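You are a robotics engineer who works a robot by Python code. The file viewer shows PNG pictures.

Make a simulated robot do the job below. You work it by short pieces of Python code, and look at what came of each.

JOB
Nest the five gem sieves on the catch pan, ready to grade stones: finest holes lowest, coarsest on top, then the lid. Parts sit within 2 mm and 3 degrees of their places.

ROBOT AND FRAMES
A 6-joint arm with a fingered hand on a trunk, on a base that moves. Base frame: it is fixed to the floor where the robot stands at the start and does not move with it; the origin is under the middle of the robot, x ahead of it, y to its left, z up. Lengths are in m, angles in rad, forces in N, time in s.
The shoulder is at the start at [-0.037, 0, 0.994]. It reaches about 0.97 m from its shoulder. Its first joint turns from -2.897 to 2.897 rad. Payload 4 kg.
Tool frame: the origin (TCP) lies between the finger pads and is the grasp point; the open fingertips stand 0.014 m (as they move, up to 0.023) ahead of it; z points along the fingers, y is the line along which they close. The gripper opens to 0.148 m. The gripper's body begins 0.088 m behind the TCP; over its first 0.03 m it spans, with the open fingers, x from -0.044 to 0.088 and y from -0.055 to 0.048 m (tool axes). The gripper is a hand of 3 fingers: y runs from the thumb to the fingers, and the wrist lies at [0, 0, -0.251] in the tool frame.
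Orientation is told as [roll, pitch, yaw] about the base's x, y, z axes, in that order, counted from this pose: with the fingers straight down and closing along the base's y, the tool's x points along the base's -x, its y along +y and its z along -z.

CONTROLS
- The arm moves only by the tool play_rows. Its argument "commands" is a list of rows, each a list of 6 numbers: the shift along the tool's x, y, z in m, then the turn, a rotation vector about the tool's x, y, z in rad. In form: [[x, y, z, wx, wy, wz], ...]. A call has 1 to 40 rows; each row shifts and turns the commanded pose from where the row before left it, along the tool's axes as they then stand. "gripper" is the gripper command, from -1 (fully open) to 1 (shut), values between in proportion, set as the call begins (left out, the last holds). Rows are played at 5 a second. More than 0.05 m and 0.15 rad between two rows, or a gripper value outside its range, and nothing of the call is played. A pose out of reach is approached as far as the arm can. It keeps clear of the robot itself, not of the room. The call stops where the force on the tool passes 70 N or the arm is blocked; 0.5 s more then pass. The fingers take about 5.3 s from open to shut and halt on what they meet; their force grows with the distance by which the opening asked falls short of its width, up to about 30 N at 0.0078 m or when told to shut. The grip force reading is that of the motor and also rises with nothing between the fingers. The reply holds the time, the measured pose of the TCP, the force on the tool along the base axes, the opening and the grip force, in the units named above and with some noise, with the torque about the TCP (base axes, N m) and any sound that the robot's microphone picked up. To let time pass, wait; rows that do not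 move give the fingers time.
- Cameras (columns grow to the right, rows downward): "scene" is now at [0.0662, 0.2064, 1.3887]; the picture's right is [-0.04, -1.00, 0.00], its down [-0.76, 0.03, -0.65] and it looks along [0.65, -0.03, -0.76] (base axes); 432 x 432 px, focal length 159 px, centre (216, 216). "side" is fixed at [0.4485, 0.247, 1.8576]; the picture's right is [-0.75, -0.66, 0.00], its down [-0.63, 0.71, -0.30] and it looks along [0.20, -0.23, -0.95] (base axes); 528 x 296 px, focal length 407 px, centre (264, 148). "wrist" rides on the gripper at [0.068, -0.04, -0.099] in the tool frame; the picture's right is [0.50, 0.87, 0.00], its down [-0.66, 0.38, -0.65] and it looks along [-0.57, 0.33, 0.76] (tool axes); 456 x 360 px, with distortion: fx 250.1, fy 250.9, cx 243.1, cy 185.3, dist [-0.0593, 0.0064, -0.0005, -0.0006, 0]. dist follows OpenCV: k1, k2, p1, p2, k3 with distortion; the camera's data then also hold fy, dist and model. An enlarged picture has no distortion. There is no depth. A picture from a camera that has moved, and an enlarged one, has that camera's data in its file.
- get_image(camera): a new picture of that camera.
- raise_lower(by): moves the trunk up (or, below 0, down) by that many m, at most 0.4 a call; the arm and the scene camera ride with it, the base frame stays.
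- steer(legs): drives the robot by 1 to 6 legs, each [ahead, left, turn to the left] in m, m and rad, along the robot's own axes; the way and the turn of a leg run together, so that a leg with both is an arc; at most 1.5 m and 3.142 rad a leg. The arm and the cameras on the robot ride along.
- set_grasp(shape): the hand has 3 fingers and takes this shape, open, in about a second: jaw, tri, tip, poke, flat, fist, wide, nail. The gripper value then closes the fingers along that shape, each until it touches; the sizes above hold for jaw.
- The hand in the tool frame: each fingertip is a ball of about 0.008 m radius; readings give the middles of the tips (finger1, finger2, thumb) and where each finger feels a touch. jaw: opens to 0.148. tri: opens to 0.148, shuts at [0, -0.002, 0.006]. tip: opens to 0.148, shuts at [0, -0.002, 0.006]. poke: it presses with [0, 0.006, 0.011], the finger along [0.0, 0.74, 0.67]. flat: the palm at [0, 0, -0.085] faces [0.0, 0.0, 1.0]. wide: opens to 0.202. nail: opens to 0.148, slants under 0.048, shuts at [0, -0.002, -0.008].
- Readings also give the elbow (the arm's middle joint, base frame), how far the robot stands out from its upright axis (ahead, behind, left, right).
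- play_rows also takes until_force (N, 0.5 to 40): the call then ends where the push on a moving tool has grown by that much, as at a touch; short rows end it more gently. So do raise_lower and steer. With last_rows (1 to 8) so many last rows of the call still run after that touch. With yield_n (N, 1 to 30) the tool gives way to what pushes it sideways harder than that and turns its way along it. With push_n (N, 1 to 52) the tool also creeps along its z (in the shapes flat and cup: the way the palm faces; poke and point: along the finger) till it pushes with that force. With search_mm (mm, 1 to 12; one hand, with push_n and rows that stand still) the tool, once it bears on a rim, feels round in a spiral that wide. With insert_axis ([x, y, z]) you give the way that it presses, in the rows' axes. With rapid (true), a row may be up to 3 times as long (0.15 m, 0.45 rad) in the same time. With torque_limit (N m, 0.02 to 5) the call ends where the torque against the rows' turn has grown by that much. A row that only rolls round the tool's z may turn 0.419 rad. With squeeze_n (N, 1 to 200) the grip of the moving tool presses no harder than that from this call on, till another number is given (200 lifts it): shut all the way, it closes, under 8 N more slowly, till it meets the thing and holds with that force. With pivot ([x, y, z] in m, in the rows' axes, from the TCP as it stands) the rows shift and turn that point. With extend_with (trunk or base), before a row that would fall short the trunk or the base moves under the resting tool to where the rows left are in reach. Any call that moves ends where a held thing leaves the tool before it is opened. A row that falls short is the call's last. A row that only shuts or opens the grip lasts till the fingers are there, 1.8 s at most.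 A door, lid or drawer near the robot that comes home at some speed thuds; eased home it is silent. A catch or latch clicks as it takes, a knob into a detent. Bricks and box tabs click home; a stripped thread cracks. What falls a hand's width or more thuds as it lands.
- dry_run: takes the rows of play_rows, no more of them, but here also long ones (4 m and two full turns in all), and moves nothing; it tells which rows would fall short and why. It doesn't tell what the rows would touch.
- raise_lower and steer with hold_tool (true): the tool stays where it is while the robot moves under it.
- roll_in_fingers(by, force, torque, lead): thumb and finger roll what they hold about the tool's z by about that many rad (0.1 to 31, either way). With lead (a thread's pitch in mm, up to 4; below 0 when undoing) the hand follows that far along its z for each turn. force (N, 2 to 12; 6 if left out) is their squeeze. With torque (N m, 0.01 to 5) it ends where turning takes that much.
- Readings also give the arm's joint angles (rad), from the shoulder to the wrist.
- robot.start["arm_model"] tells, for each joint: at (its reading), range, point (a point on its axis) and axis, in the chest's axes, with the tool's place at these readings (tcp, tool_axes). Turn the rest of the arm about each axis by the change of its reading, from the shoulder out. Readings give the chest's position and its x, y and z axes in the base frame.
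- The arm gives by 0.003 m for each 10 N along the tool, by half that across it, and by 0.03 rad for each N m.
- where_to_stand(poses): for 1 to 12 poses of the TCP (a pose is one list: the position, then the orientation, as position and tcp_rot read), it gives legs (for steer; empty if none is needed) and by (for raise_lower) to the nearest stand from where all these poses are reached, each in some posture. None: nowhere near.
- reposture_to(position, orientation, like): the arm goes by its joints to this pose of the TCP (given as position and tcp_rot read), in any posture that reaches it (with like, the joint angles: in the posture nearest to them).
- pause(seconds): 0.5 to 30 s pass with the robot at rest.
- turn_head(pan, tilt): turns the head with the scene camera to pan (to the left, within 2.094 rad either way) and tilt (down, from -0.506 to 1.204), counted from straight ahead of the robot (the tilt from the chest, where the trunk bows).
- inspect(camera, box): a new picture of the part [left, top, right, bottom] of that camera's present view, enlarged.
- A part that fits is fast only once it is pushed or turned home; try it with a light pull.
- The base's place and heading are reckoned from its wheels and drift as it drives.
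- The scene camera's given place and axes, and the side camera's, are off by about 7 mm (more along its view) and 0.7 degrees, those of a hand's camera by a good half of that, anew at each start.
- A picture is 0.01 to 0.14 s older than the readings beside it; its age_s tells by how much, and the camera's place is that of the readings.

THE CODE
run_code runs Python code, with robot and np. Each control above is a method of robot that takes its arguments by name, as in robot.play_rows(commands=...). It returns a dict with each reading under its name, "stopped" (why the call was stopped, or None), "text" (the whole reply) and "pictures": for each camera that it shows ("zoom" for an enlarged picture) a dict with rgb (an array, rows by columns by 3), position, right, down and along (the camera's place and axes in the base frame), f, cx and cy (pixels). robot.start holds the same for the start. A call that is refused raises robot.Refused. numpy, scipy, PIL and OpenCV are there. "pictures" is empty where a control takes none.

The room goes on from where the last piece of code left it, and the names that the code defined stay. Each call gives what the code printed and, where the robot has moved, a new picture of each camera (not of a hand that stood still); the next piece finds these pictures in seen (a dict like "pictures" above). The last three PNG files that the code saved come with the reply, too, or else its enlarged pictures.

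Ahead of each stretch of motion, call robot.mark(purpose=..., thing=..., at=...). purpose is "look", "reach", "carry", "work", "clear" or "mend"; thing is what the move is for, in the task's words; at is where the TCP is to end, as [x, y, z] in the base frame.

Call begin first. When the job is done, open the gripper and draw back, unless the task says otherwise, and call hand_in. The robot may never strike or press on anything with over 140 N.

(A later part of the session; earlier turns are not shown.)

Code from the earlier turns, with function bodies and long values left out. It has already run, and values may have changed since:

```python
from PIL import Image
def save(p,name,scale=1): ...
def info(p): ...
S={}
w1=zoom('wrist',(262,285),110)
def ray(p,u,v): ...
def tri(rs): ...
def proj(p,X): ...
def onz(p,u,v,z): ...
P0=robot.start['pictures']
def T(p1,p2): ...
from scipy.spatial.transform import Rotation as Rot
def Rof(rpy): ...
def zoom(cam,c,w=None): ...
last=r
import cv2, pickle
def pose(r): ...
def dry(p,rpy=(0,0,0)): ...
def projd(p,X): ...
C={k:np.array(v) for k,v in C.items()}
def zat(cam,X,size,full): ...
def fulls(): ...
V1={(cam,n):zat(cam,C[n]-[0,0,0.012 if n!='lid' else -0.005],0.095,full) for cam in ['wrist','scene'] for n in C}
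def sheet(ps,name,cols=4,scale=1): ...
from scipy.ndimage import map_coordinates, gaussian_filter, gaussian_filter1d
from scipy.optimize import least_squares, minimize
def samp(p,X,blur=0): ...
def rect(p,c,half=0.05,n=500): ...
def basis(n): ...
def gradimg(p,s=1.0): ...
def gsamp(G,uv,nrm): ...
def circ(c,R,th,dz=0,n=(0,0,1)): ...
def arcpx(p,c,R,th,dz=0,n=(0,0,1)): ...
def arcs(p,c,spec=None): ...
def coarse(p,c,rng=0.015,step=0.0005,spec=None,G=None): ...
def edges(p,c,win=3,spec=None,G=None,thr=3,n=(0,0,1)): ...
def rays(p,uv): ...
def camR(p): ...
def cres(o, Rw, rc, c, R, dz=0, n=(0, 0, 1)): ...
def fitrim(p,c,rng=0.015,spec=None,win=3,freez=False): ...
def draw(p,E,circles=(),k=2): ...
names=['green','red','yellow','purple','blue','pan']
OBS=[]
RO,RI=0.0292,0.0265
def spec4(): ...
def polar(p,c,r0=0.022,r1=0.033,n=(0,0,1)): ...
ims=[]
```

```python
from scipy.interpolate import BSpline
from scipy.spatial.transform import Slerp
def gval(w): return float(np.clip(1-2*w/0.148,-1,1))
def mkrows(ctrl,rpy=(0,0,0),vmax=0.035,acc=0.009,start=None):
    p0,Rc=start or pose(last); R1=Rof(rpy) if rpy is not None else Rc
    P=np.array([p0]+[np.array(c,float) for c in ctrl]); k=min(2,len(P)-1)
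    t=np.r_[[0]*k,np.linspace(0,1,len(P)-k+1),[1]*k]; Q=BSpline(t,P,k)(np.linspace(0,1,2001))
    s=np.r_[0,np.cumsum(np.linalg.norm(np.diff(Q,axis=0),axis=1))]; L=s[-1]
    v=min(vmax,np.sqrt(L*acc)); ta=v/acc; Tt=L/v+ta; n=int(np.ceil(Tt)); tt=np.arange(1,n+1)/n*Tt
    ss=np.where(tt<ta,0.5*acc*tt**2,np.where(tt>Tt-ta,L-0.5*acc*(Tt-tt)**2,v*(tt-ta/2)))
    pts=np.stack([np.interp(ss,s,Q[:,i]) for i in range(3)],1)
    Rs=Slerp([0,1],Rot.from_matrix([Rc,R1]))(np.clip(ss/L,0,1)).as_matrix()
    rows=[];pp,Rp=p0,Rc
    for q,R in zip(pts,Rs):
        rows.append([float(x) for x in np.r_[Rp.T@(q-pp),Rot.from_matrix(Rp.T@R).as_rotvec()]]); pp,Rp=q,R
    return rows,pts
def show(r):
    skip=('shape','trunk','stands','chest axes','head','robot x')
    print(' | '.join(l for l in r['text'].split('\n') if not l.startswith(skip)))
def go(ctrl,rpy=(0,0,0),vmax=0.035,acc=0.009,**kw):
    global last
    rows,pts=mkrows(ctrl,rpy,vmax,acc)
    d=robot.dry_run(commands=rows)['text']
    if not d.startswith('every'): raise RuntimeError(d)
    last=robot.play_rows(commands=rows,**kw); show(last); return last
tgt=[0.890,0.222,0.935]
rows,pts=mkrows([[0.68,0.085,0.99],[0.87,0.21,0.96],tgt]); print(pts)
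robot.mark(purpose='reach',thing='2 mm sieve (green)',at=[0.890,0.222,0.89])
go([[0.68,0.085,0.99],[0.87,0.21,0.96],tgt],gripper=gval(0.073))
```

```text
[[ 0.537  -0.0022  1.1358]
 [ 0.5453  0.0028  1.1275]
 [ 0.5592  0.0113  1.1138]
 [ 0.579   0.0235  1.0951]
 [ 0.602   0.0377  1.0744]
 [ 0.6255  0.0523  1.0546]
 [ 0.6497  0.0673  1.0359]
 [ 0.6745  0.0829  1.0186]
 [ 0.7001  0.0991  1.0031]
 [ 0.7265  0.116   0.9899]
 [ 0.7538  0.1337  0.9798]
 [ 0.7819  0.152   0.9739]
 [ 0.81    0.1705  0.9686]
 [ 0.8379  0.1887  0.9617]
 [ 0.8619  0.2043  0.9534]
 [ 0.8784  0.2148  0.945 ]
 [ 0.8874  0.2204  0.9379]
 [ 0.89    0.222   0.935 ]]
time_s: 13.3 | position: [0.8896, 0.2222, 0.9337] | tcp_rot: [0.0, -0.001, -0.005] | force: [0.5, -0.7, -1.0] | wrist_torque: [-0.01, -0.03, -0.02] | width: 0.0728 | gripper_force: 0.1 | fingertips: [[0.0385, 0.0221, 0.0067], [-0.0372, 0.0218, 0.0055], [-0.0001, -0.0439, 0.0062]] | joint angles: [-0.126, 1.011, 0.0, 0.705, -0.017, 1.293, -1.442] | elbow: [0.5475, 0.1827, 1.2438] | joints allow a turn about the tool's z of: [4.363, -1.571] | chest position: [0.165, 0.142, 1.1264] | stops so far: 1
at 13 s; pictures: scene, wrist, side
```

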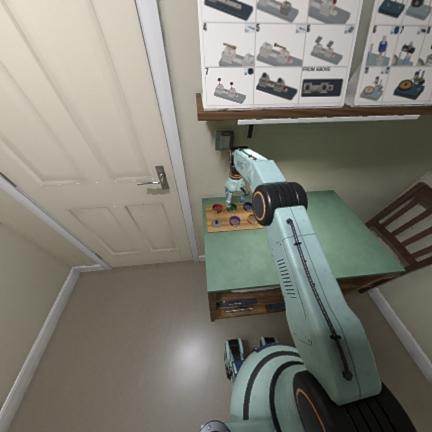

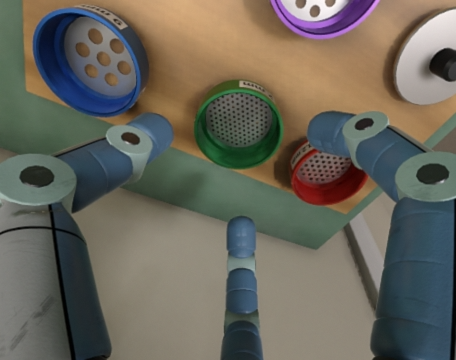

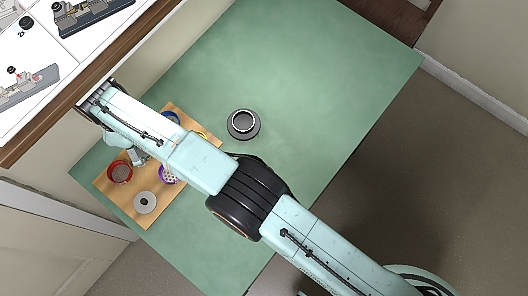

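```python
full=dict(seen); full2=full; pose2=pose(last)
for n in C: C[n]=C[n]+[0.010,0,0]
V2={n:zat('wrist',C[n]-[0,0,0.008],0.085,full) for n in ['green','blue','red','purple','lid']}
sheet([V2[n] for n in V2],'a.png',3,1.4)
s2=zat('scene',[0.885,0.23,0.94],0.2,full); save(s2,'b.png',3)
d2=zat('side',[0.88,0.22,0.92],0.15,full); save(d2,'c.png',2.5)
RO,RI=0.0293,0.0273
def spec4(): return [('o',RO,0,-88,88),('if',RI-0.001,-0.001,-70,70),('i',RI,0,130,230),('on',RO,0,100,260)]
for n in ['green','blue','red']:
    c,E,m=fitrim(V2[n],C[n],0.008,spec4(),win=5,freez=True); print(n,c,m)
```

```text
green [0.8921 0.2218 0.8879] 0.11405631762433913
blue [0.8973 0.1278 0.8886] 0.12035011285239369
red [0.8907 0.301  0.8875] 0.13499632075744344
at 13 s; pictures: a.png, b.png, c.png
```

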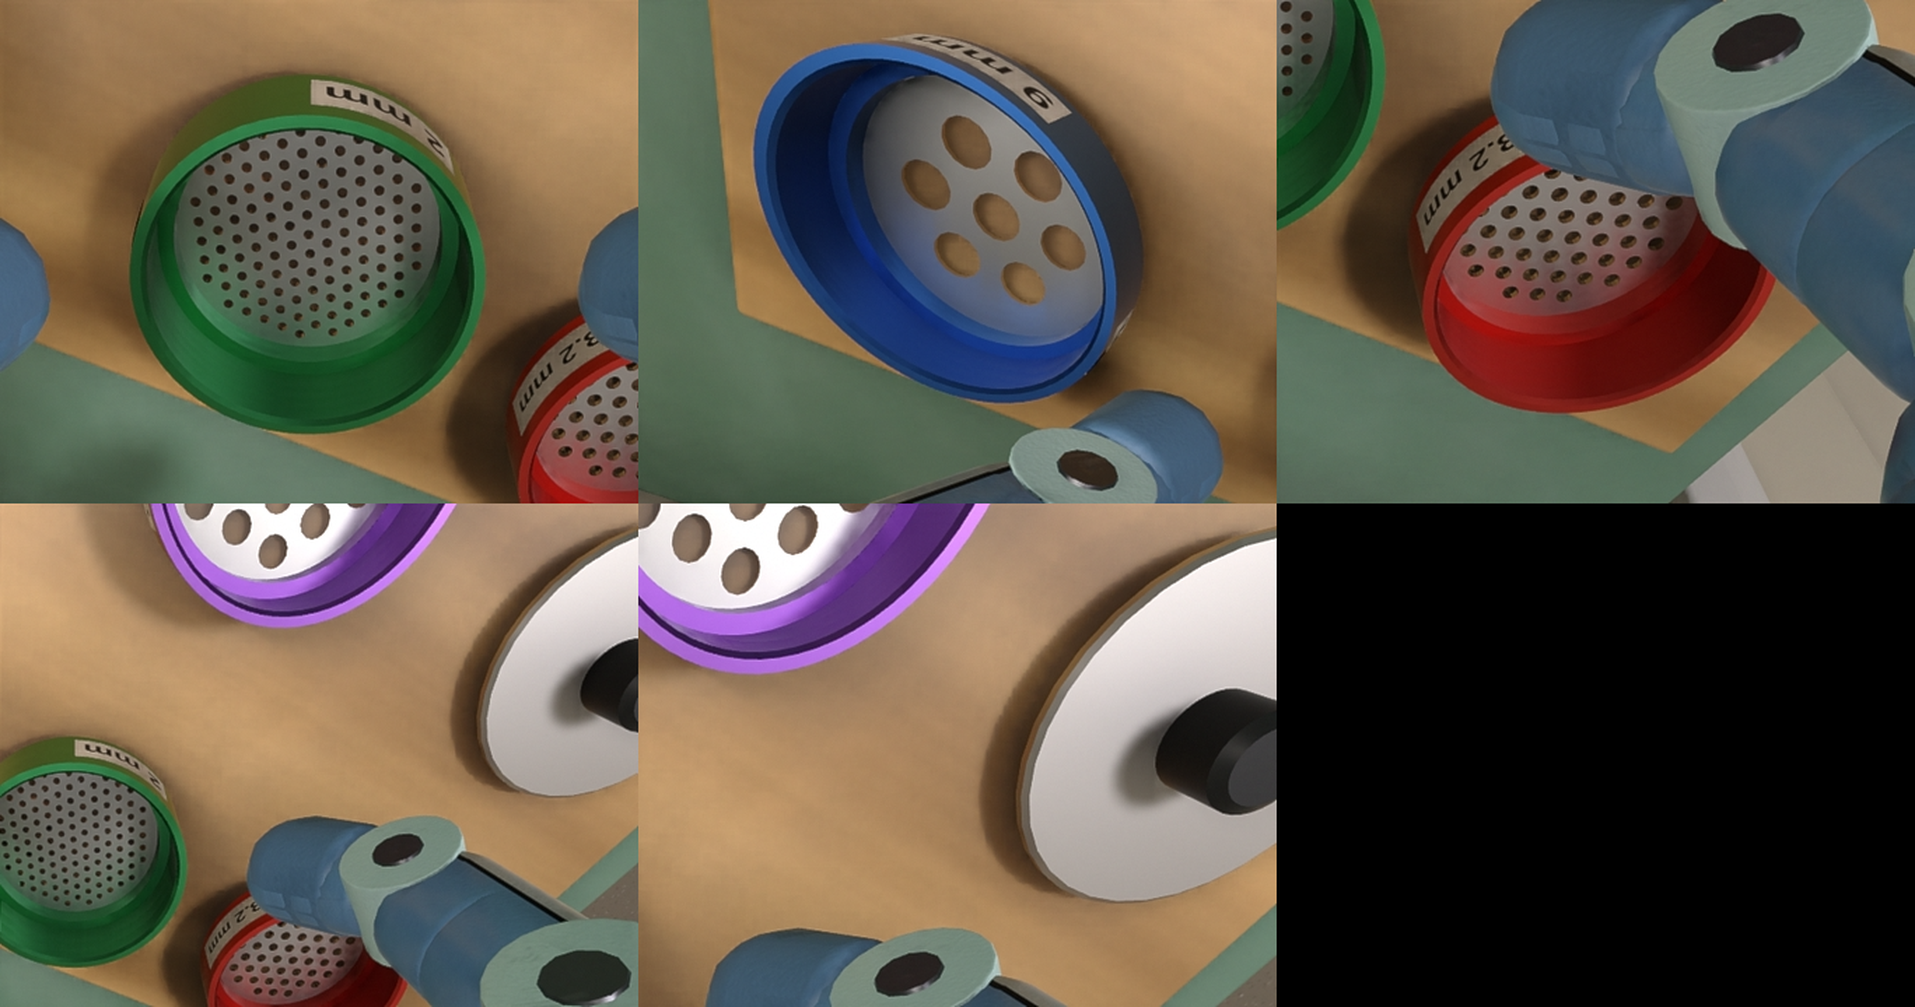

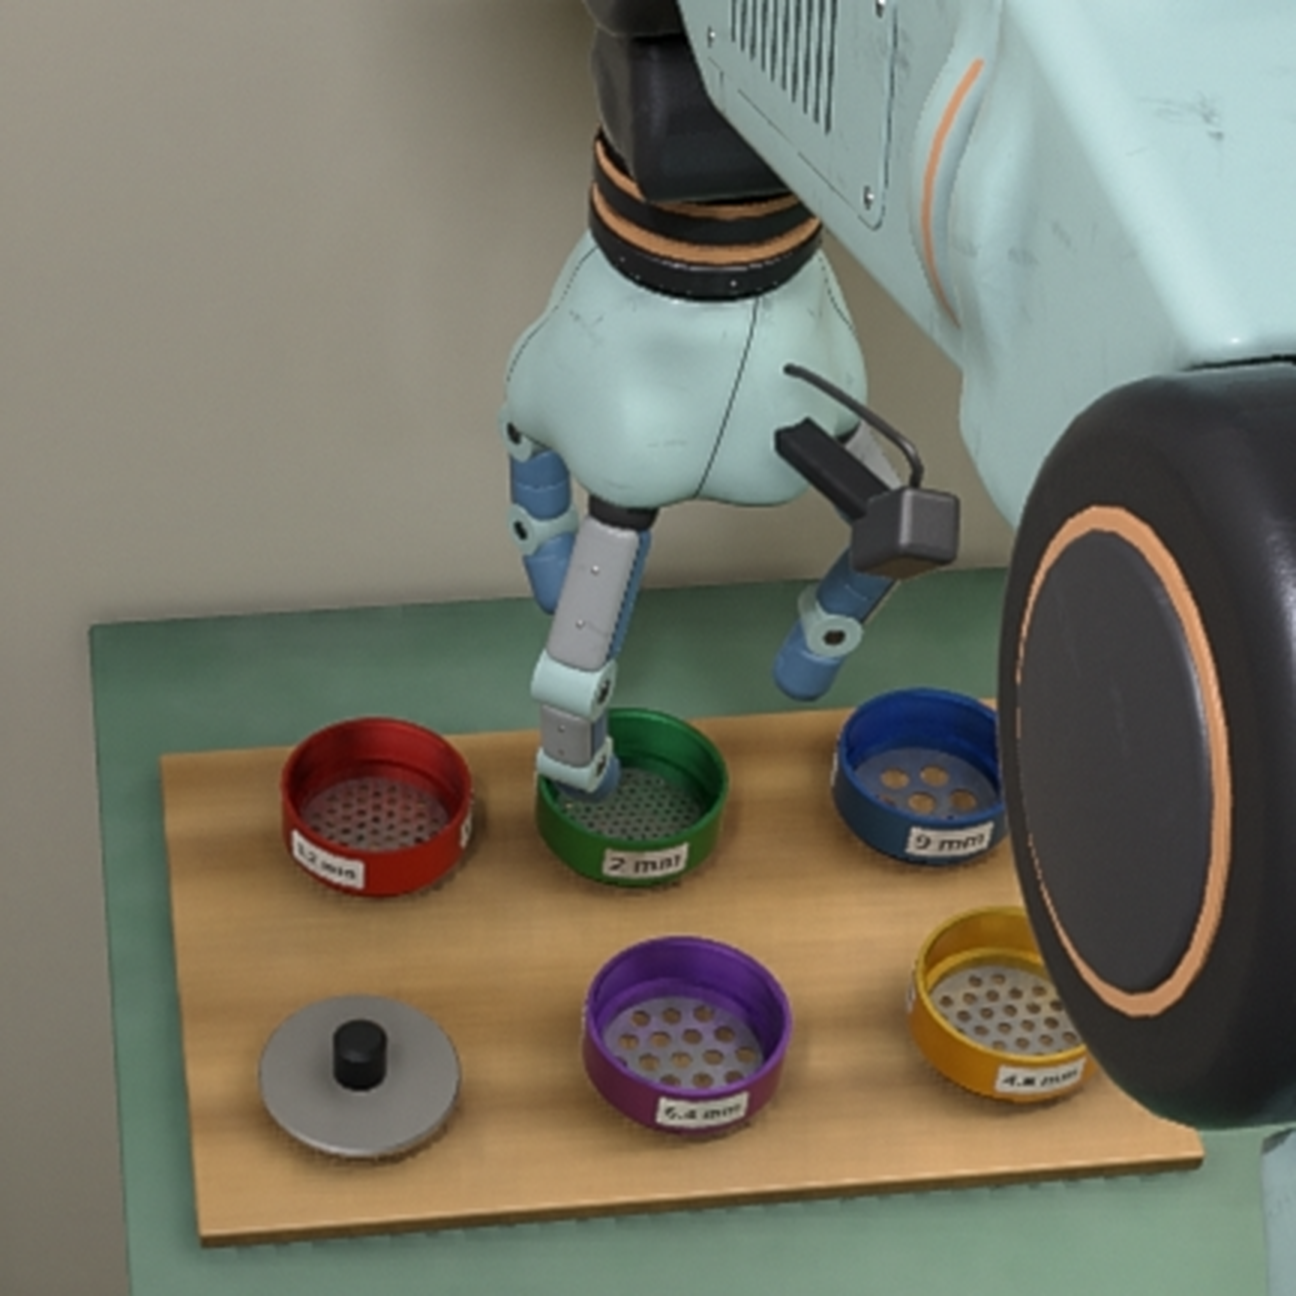

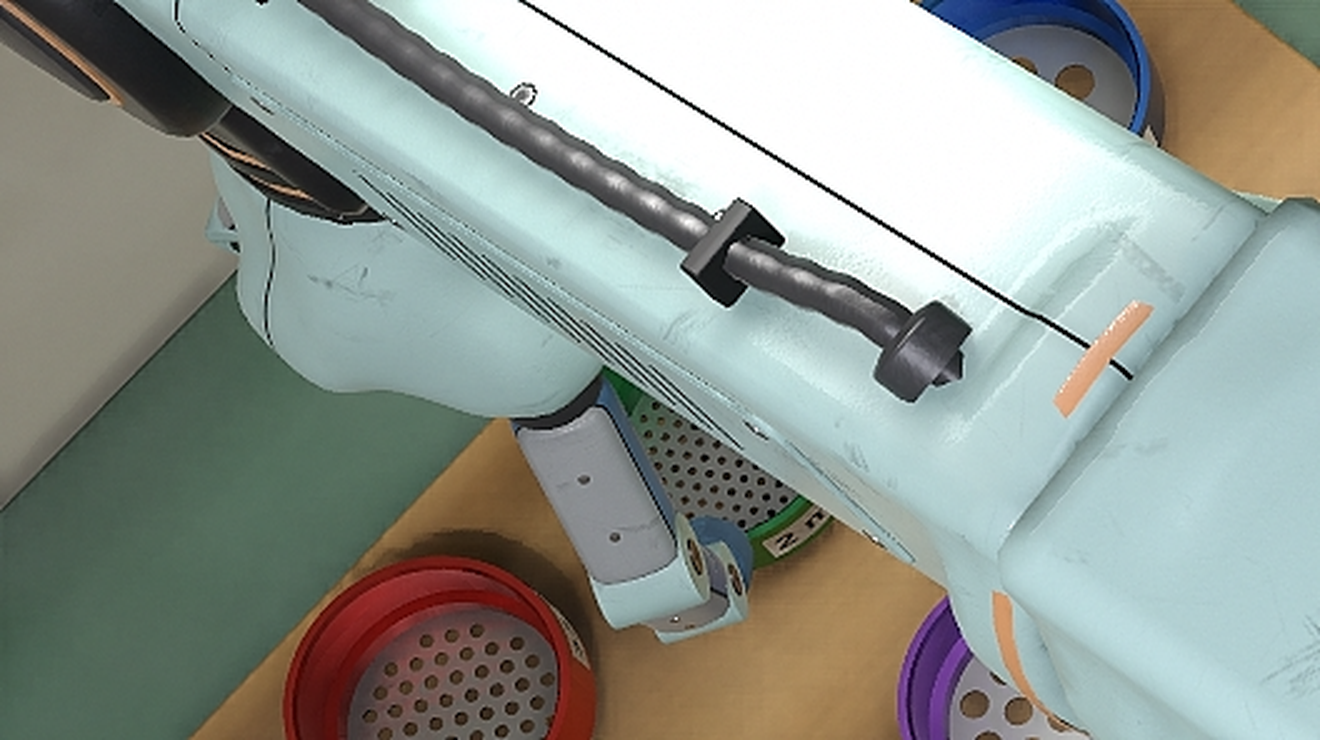

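```python
def tipsW(r): 
    p,R=pose(r); return np.array(r['fingertips'])@R.T+p
def ball(p,c,rad=0.008):
    n=c-p['position']; return (c,rad,n/np.linalg.norm(n))
TW=tipsW(last); ims=[];T2=[]
for t in TW:
    p=zat('wrist',t,0.035,full); T2.append(p); ims.append(draw(p,{},[ball(p,t)],k=1.4))
for t in tipsW(robot.start):
    p=P0['wrist']; u=projd(p,t)*8; d=draw(p,{},[ball(p,t)],k=8)['rgb']
    ims.append({'rgb':np.array(Image.fromarray(d).crop((int(u[0]-319),int(u[1]-252),int(u[0]+319),int(u[1]+252))))})
sheet(ims,'a.png',3)
print([p['f'] for p in T2])
```

```text
[1180.3, 1491.6, 1179.2]
at 13 s; pictures: a.png
```

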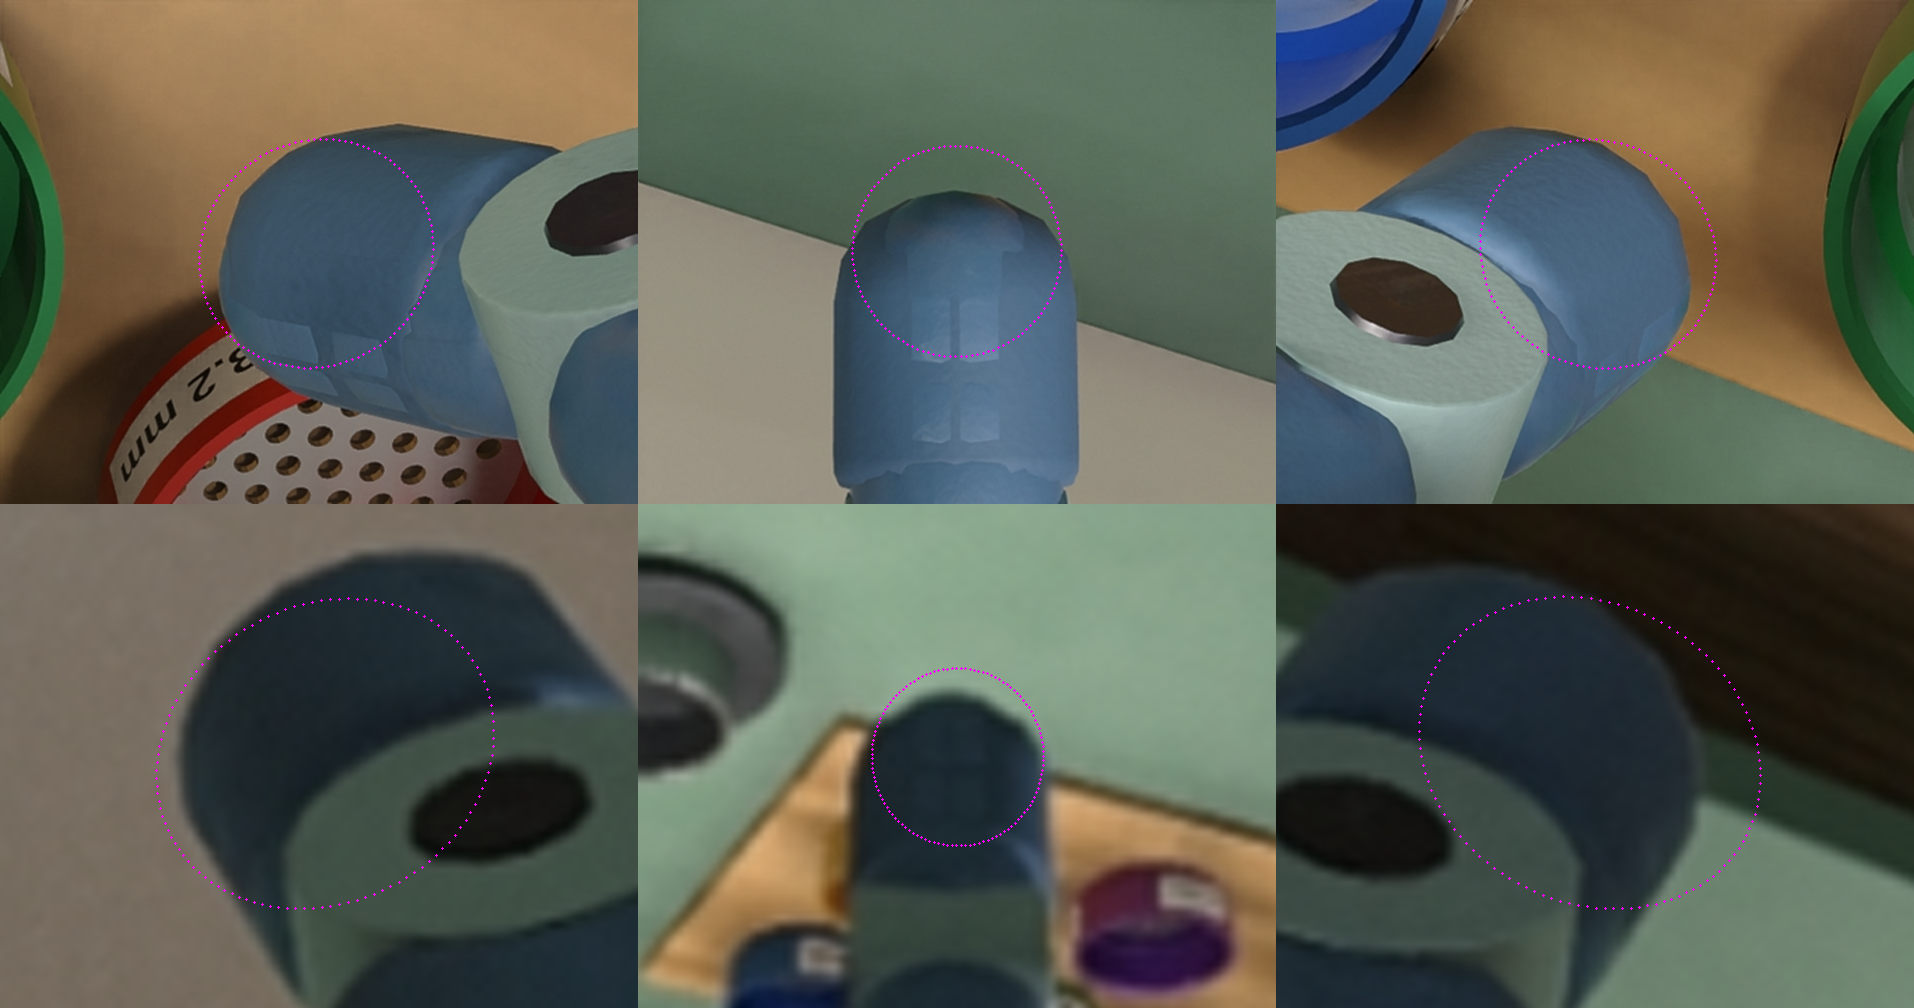

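```python
def unwrap(p,c,R,z0=0.004,z1=-0.036,span=80,n=(0,0,1)):
    az=np.arctan2(c[1]-p['position'][1],c[0]-p['position'][0])+np.pi
    th=az+np.radians(np.arange(-span,span,0.4)); zz=np.arange(z0,z1,-0.0001)
    X=circ(c,R,th,0,n)[None]+zz[:,None,None]*np.array(n)
    im=np.nan_to_num(samp(p,X)); im=(255*(im/255)**0.7).astype(np.uint8)
    for z in np.arange(0,z1,-0.005): im[int(round((z0-z)/0.0001)),::8]=(0,255,255)
    return {'rgb':im}
ims=[];ims2=[]
for p,c0,rg in [(V2['green'],[0.8921,0.2218,0.8879],0.001),(V1['wrist','purple'],[0.7965,0.2155,0.888],0.004),(w1,[0.787,0.217,0.888],0.012),(V1['wrist','pan'],[0.755,-0.0037,0.888],0.004)]:
    c,E,m=fitrim(p,c0,rg,spec4(),win=2); print(c,m); ims.append(unwrap(p,c,RO,z1=-0.045)); ims2.append(unwrap(p,c,0.026,z1=-0.045))
sheet(ims+ims2,'a.png',4)
```

```text
[0.8921 0.2218 0.8879] 0.1164648904339343
[0.7967 0.2156 0.888 ] 0.12418336774943181
[0.7882 0.2094 0.888 ] 0.22685067256362618
[ 0.7559 -0.0035  0.888 ] 0.22984396094826778
at 13 s; pictures: a.png
```

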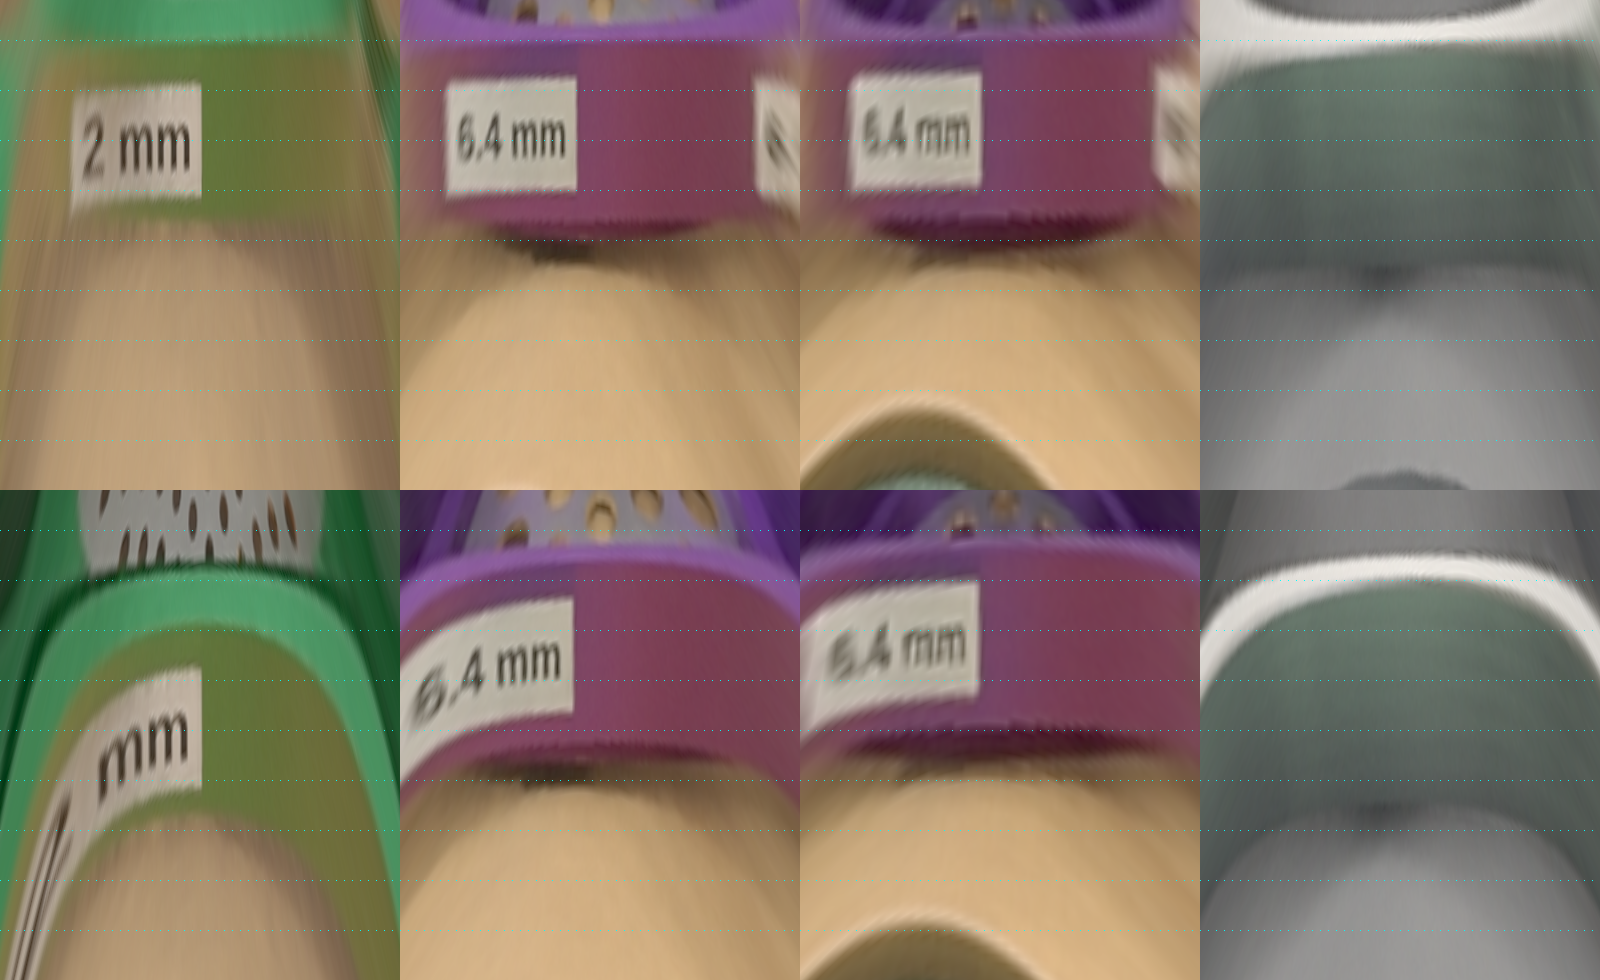

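```python
robot.mark(purpose='reach',thing='2 mm sieve (green)',at=[0.893,0.2223,0.884])
go([[0.893,0.2223,0.915],[0.893,0.2223,0.884]],vmax=0.012,acc=0.005)
def wfull(): return {'wrist':robot.get_image(camera='wrist')['pictures']['wrist']}
def intool(c,r=None):
    p,R=pose(r or last); return R.T@(np.asarray(c)-p)
f3=wfull(); p3=zat('wrist',[0.8921,0.2218,0.884],0.075,f3); pose3=pose(last)
c3,E3,m=fitrim(p3,[0.8921,0.2218,0.8879],0.004,spec4(),win=5,freez=True); print(c3,m,intool(c3))
if np.linalg.norm(intool(c3)[:2])<0.003 and not last['stopped']:
    last=robot.play_rows(commands=[[0]*6],gripper=1,squeeze_n=8); show(last)
    f4=wfull(); p4=zat('wrist',[0.8921,0.2218,0.884],0.075,f4)
    c4,E4,m=fitrim(p4,c3,0.004,spec4(),win=5,freez=True); print(c4,m,intool(c4))
    sheet([draw(p3,E3),draw(p4,E4)],'a.png',2)
```

```text
time_s: 15.1 | position: [0.894, 0.2221, 0.8861] | tcp_rot: [0.0, 0.001, 0.004] | force: [-0.7, 0.3, 0.1] | wrist_torque: [0.01, 0.03, 0.0] | width: 0.0728 | gripper_force: 0.0 | fingertips: [[0.0385, 0.0221, 0.0067], [-0.0372, 0.0218, 0.0055], [-0.0001, -0.0439, 0.0062]] | joint angles: [-0.122, 1.093, 0.0, 0.684, -0.017, 1.232, -1.452] | elbow: [0.5576, 0.1805, 1.215] | joints allow a turn about the tool's z of: [4.363, -1.571] | chest position: [0.165, 0.142, 1.1264] | stops so far: 1
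[0.892  0.2239 0.8883] 0.10972489200458974 [ 0.002   0.0018 -0.0022]
time_s: 16.3 | position: [0.8941, 0.2222, 0.8859] | tcp_rot: [0.0, 0.001, 0.004] | force: [-0.1, -0.1, -0.2] | mean force: [-0.25, -0.13, 0.1] | wrist_torque: [-0.01, 0.0, 0.01] | width: 0.0551 | gripper_force: 7.7 | fingertips: [[0.0309, 0.0179, 0.0062], [-0.0305, 0.018, 0.0055], [-0.0002, -0.0334, 0.0057]] | touch: [[0.0259, 0.0147, 0.0065], [-0.0256, 0.0151, 0.0053], [0.0002, -0.0274, 0.0065]] | joint angles: [-0.122, 1.091, 0.0, 0.684, -0.017, 1.232, -1.452] | elbow: [0.5576, 0.1805, 1.215] | joints allow a turn about the tool's z of: [4.363, -1.571] | chest position: [0.1651, 0.1421, 1.1264] | stops so far: 1
[0.8924 0.2239 0.8884] 0.11598804341120919 [ 0.0017  0.0017 -0.0025]
at 16 s; pictures: scene, wrist, side, a.png
```

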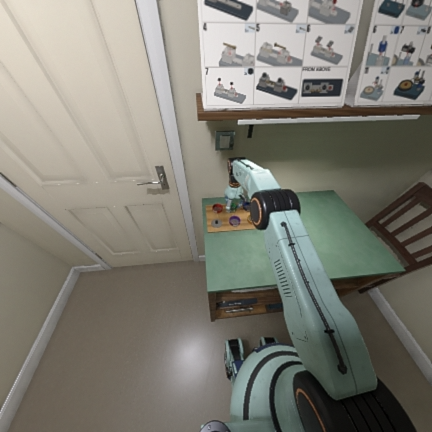

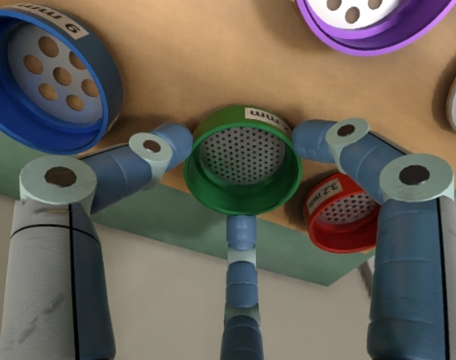

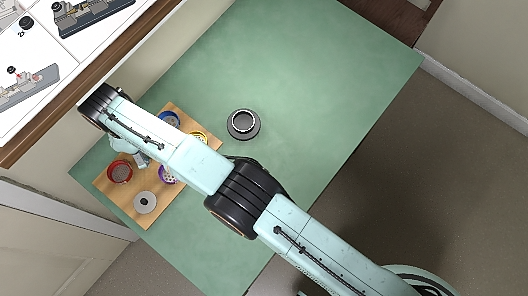

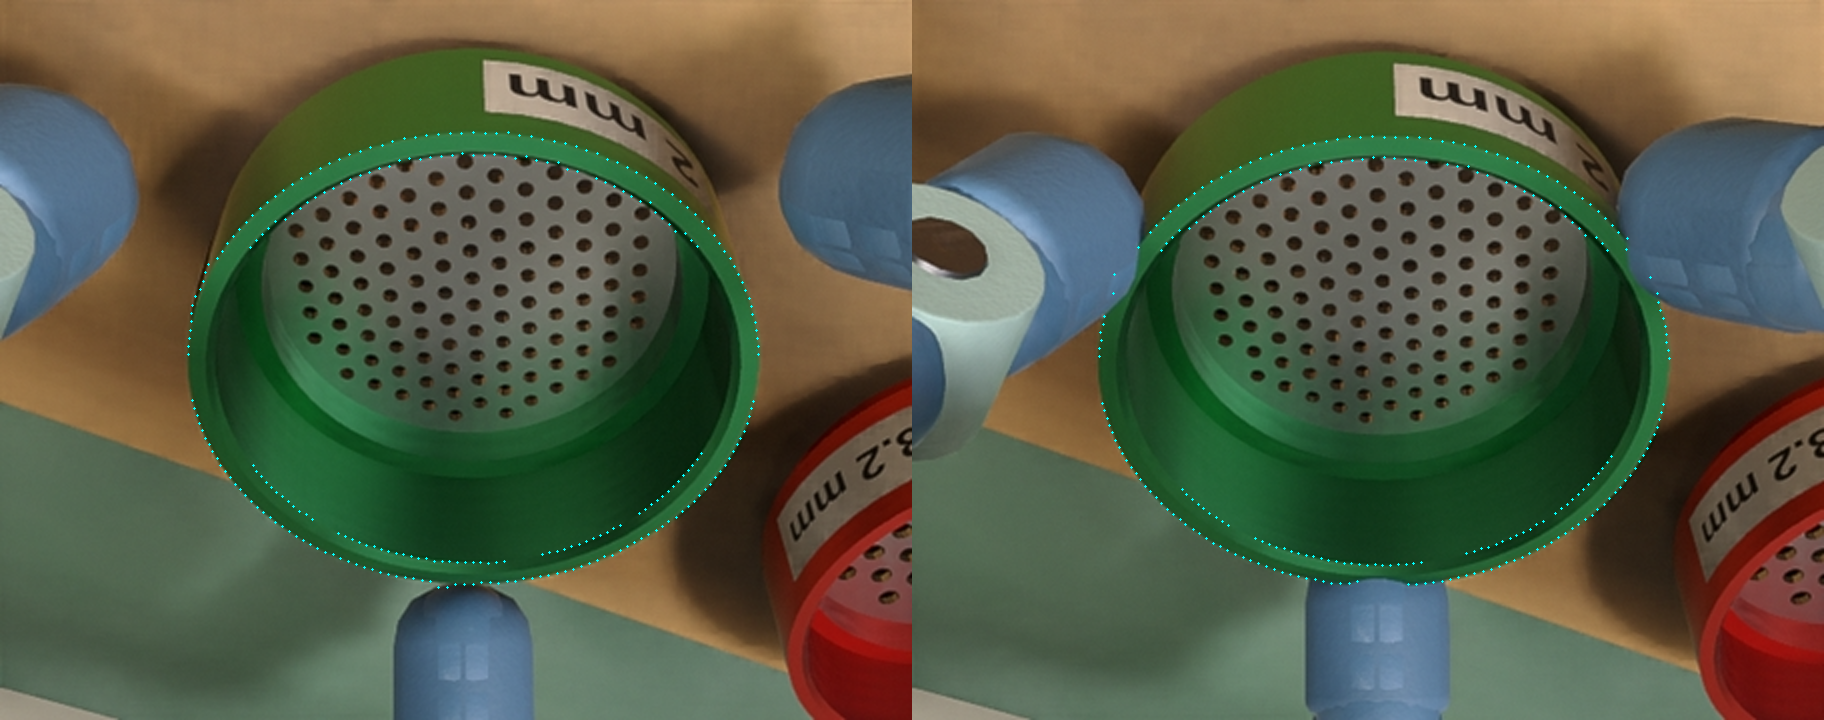

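```python
held={'green':intool(c4)}
p=pose(last)[0]
robot.mark(purpose='carry',thing='2 mm sieve (green) onto the catch pan',at=[0.754,-0.0045,0.9065])
ctrl=[p+[0,0,0.012],p+[0,0,0.058],[0.754,-0.0045,0.948],[0.754,-0.0045,0.922]]
print(mkrows(ctrl,vmax=0.03,acc=0.007)[1])
go(ctrl,vmax=0.03,acc=0.007)
full=fulls(); p=pose(last)[0]
pw=zat('wrist',p+[0,0,-0.018],0.115,full); ps=zat('scene',p+[0,0,-0.02],0.1,full); pd=zat('side',p+[-0.012,0,-0.02],0.1,full)
save(pw,'a.png',3); save(ps,'b.png',3); save(pd,'c.png',3)
```

```text
[[ 0.8941  0.2222  0.8893]
 [ 0.8941  0.2222  0.8996]
 [ 0.8941  0.2222  0.9167]
 [ 0.8869  0.2105  0.9335]
 [ 0.8719  0.1863  0.9402]
 [ 0.8564  0.1612  0.9434]
 [ 0.8408  0.136   0.9451]
 [ 0.8252  0.1108  0.9459]
 [ 0.8096  0.0855  0.9461]
 [ 0.794   0.0603  0.9453]
 [ 0.7787  0.0355  0.943 ]
 [ 0.7663  0.0154  0.9389]
 [ 0.7579  0.0018  0.9327]
 [ 0.7543 -0.004   0.9254]
 [ 0.754  -0.0045  0.922 ]]
time_s: 19.4 | position: [0.7515, -0.0015, 0.9249] | tcp_rot: [0.002, -0.001, 0.004] | force: [-0.4, -0.9, -0.6] | wrist_torque: [-0.01, 0.01, 0.01] | width: 0.0364 | gripper_force: 0.0 | fingertips: [[0.0217, 0.0124, 0.0051], [-0.021, 0.0121, 0.0047], [0.0004, -0.0259, 0.0054]] | joint angles: [0.251, 0.63, 0.0, 1.506, 0.045, 0.874, -1.859] | elbow: [0.4721, 0.0764, 1.3702] | joints allow a turn about the tool's z of: [4.887, -1.047] | chest position: [0.1651, 0.1419, 1.1264] | stops so far: 1 | stopped in row 14: the held thing left the tool; the commanded pose is now the measured one
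at 20 s; pictures: scene, wrist, side, a.png, b.png, c.png
```

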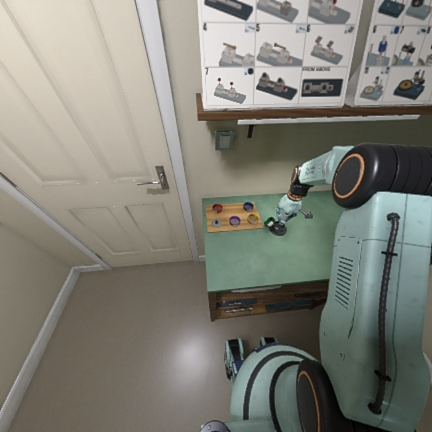

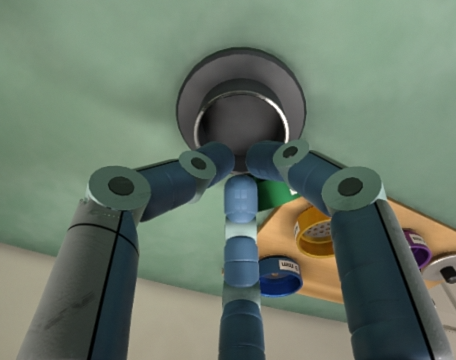

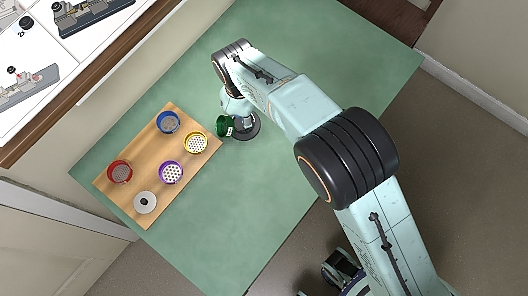

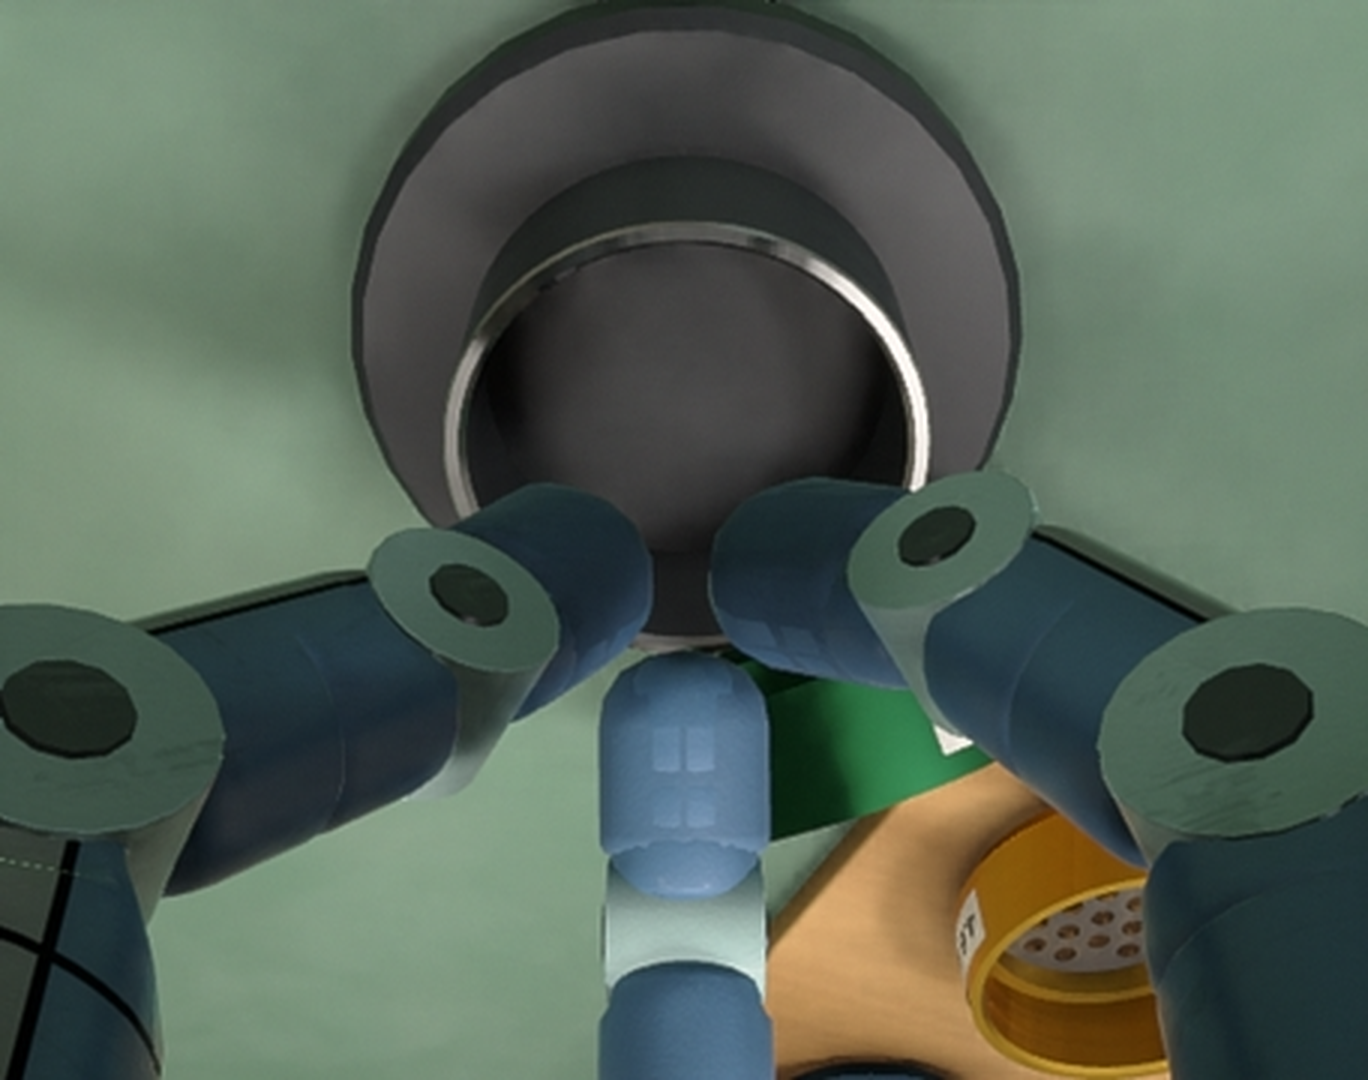

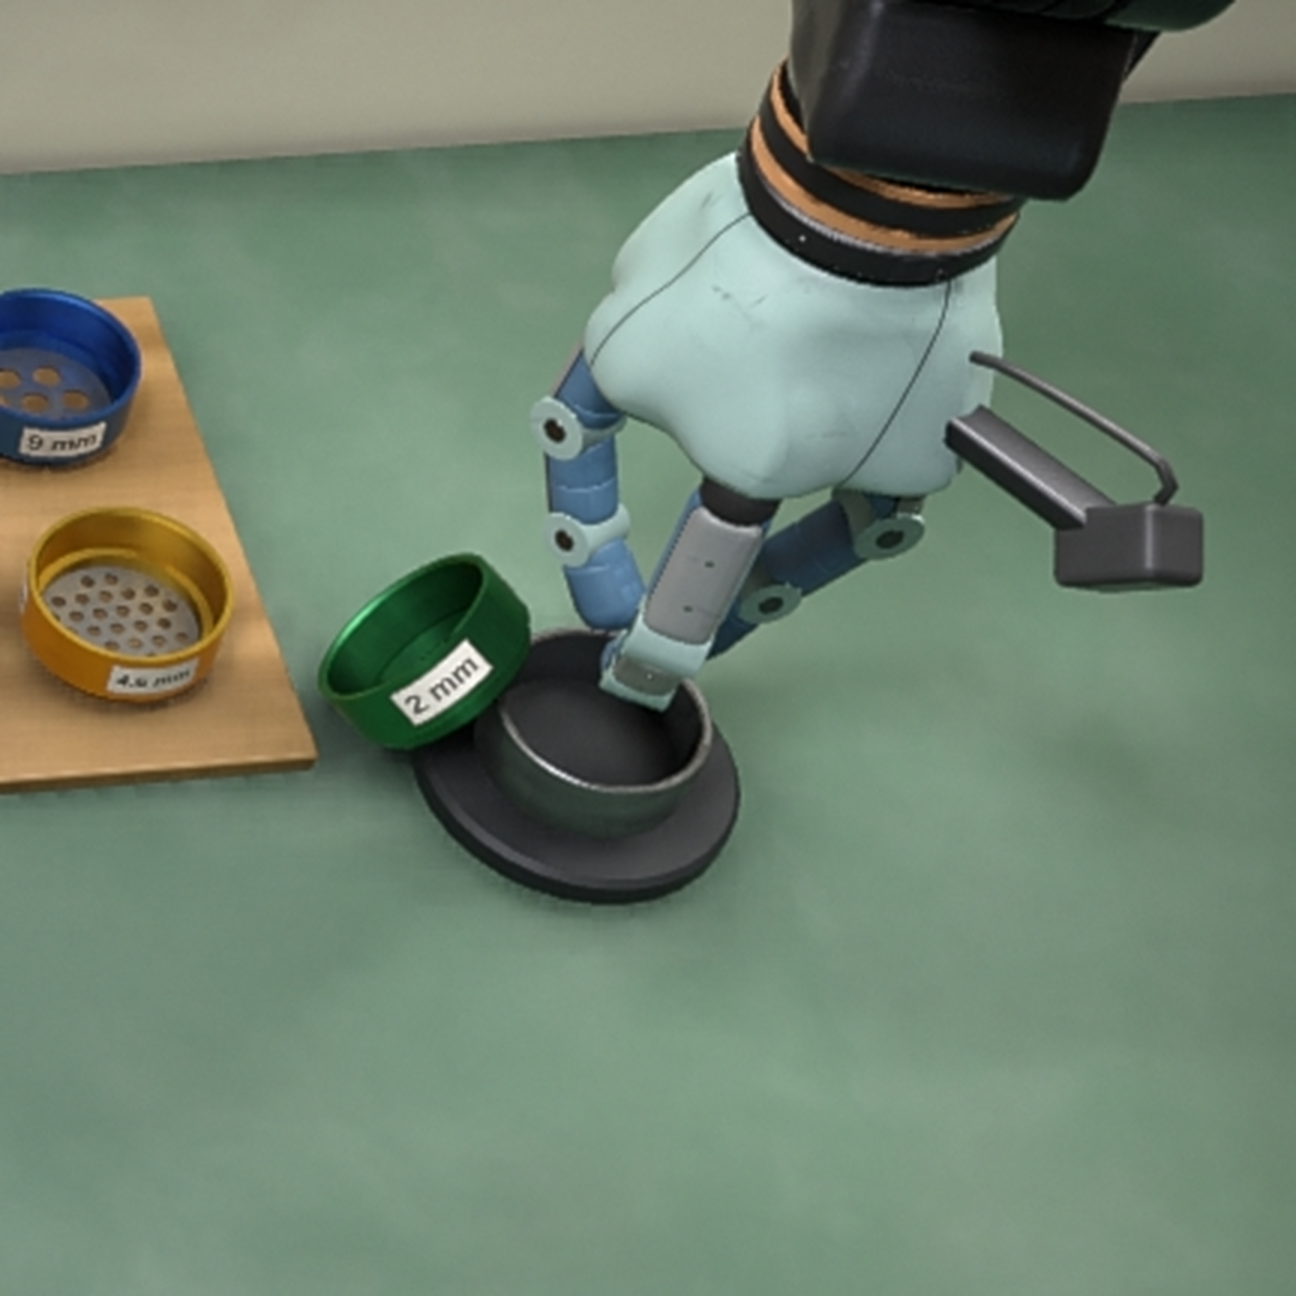

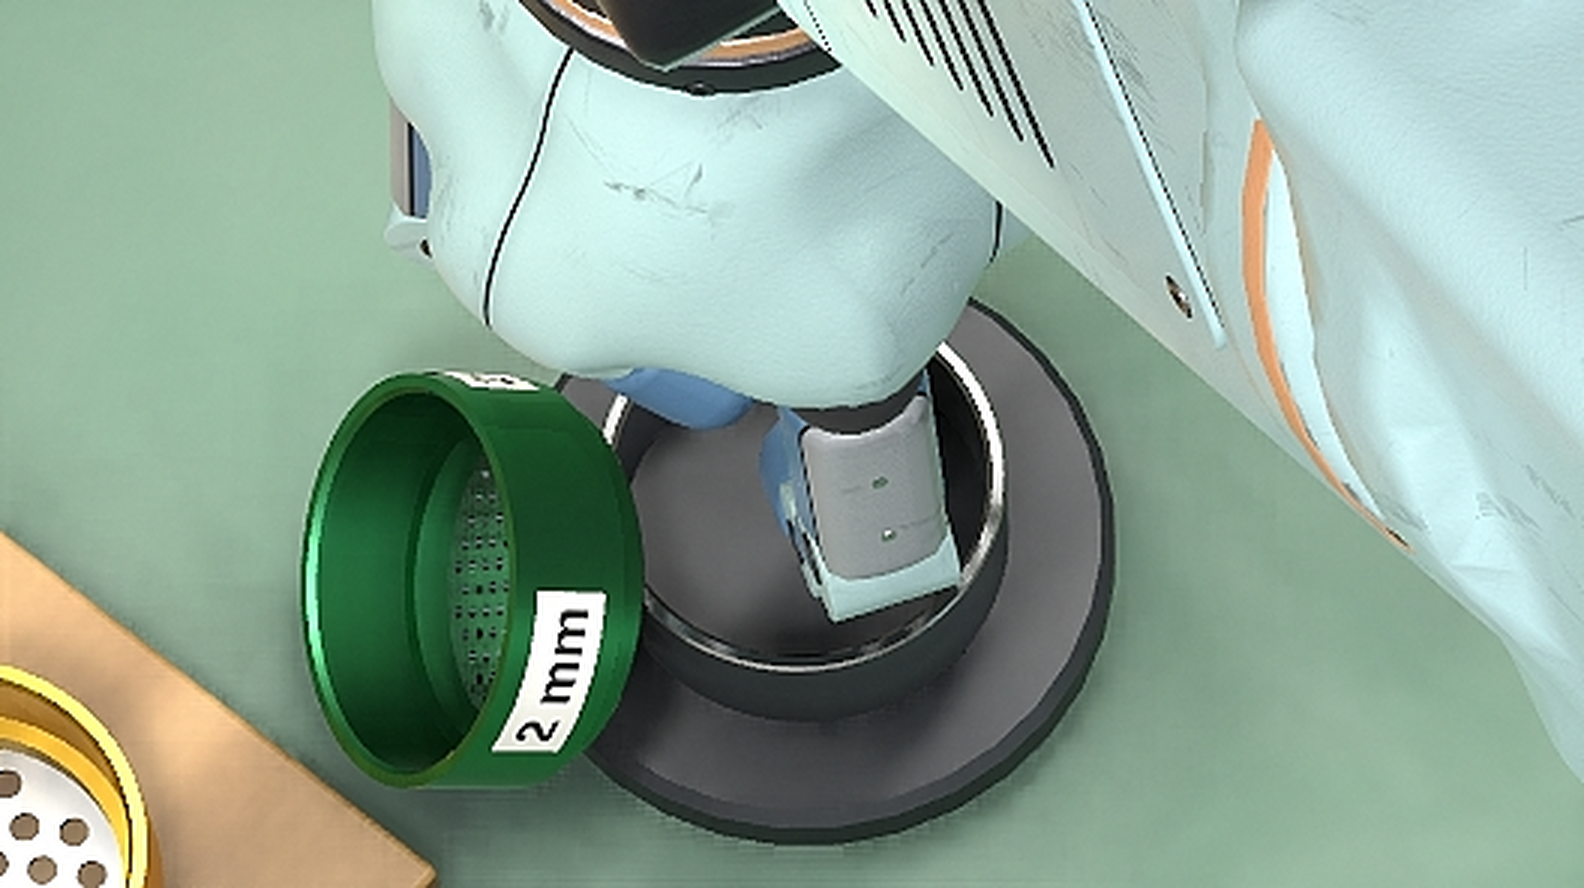

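```python
full=fulls(); full5=full; pose5=pose(last)
S0=dict(green=[0.8805,0.2198],red=[0.8803,0.2988],yellow=[0.7929,0.1185],purple=[0.7855,0.2151],blue=[0.8853,0.1254],pan=[0.741,-0.0036])
def specS(): return [('o',RO,0,-88,88),('if',RI,0,-80,80),('i',RI-0.0003,0,130,230),('on',RO,0,100,260)]
S5={}
for n in ['red','yellow','purple','blue']:
    c=S0[n]+[0.886]; S5[n]=zat('side',c,0.1,full)
    print(n,fitrim(S[n],c,0,specS(),win=2)[0],fitrim(S5[n],c,0,specS(),win=2)[0])
S5['pan']=zoom('side',(243,123))
dif=(S5['pan']['rgb'].astype(int)+S['pan']['rgb'])//2
Image.fromarray(dif.astype(np.uint8)).resize((1584,888),Image.LANCZOS).save('c.png')
pw5=zat('wrist',[0.7525,-0.003,0.878],0.1,full)
c,E,m=fitrim(pw5,[0.7525,-0.003,0.891],0.005,spec4(),win=4,freez=True); print('pan (wrist)',c,m); panW=c
save(draw(pw5,E,k=3),'a.png')
pd5,ps5=pd,ps
sidepts=np.array([(303,580),(312,490),(345,415),(415,372),(465,395),(500,465),(519,570),(510,670),(470,755),(405,787),(350,755),(315,670)])/3
scenepts=np.array([(318,678),(335,632),(380,590),(430,562),(470,552),(492,575),(482,612),(440,657),(390,690),(345,703)])/3
def nrm(x): return np.array([np.sin(x[0])*np.cos(x[1]),np.sin(x[0])*np.sin(x[1]),np.cos(x[0])])
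for p,pts in [(pd,sidepts),(ps,scenepts)]:
    s=least_squares(lambda x:cres(p['position'],camR(p),rays(p,pts),[x[0],x[1],0.888],x[4],0,nrm(x[2:4]))*1e3,[0.78,0.04,0.8,0.7,0.029]); print(s.x,np.degrees(s.x[2:4]),np.abs(s.fun).max())
```

```text
red [0.8804 0.2988 0.886 ] [0.8805 0.2988 0.886 ]
yellow [0.7934 0.1183 0.886 ] [0.7933 0.1183 0.886 ]
purple [0.7861 0.215  0.886 ] [0.7862 0.215  0.886 ]
blue [0.8855 0.1256 0.886 ] [0.8855 0.1256 0.886 ]
pan (wrist) [ 0.7518 -0.001   0.8886] 0.11024875313069334
[0.7714 0.0452 0.9678 0.9771 0.0295] [55.4512 55.9823] 0.31287466608489034
[0.7757 0.0555 0.9132 1.0019 0.0293] [52.3225 57.405 ] 0.4602917311190838
at 20 s; pictures: c.png, a.png
```

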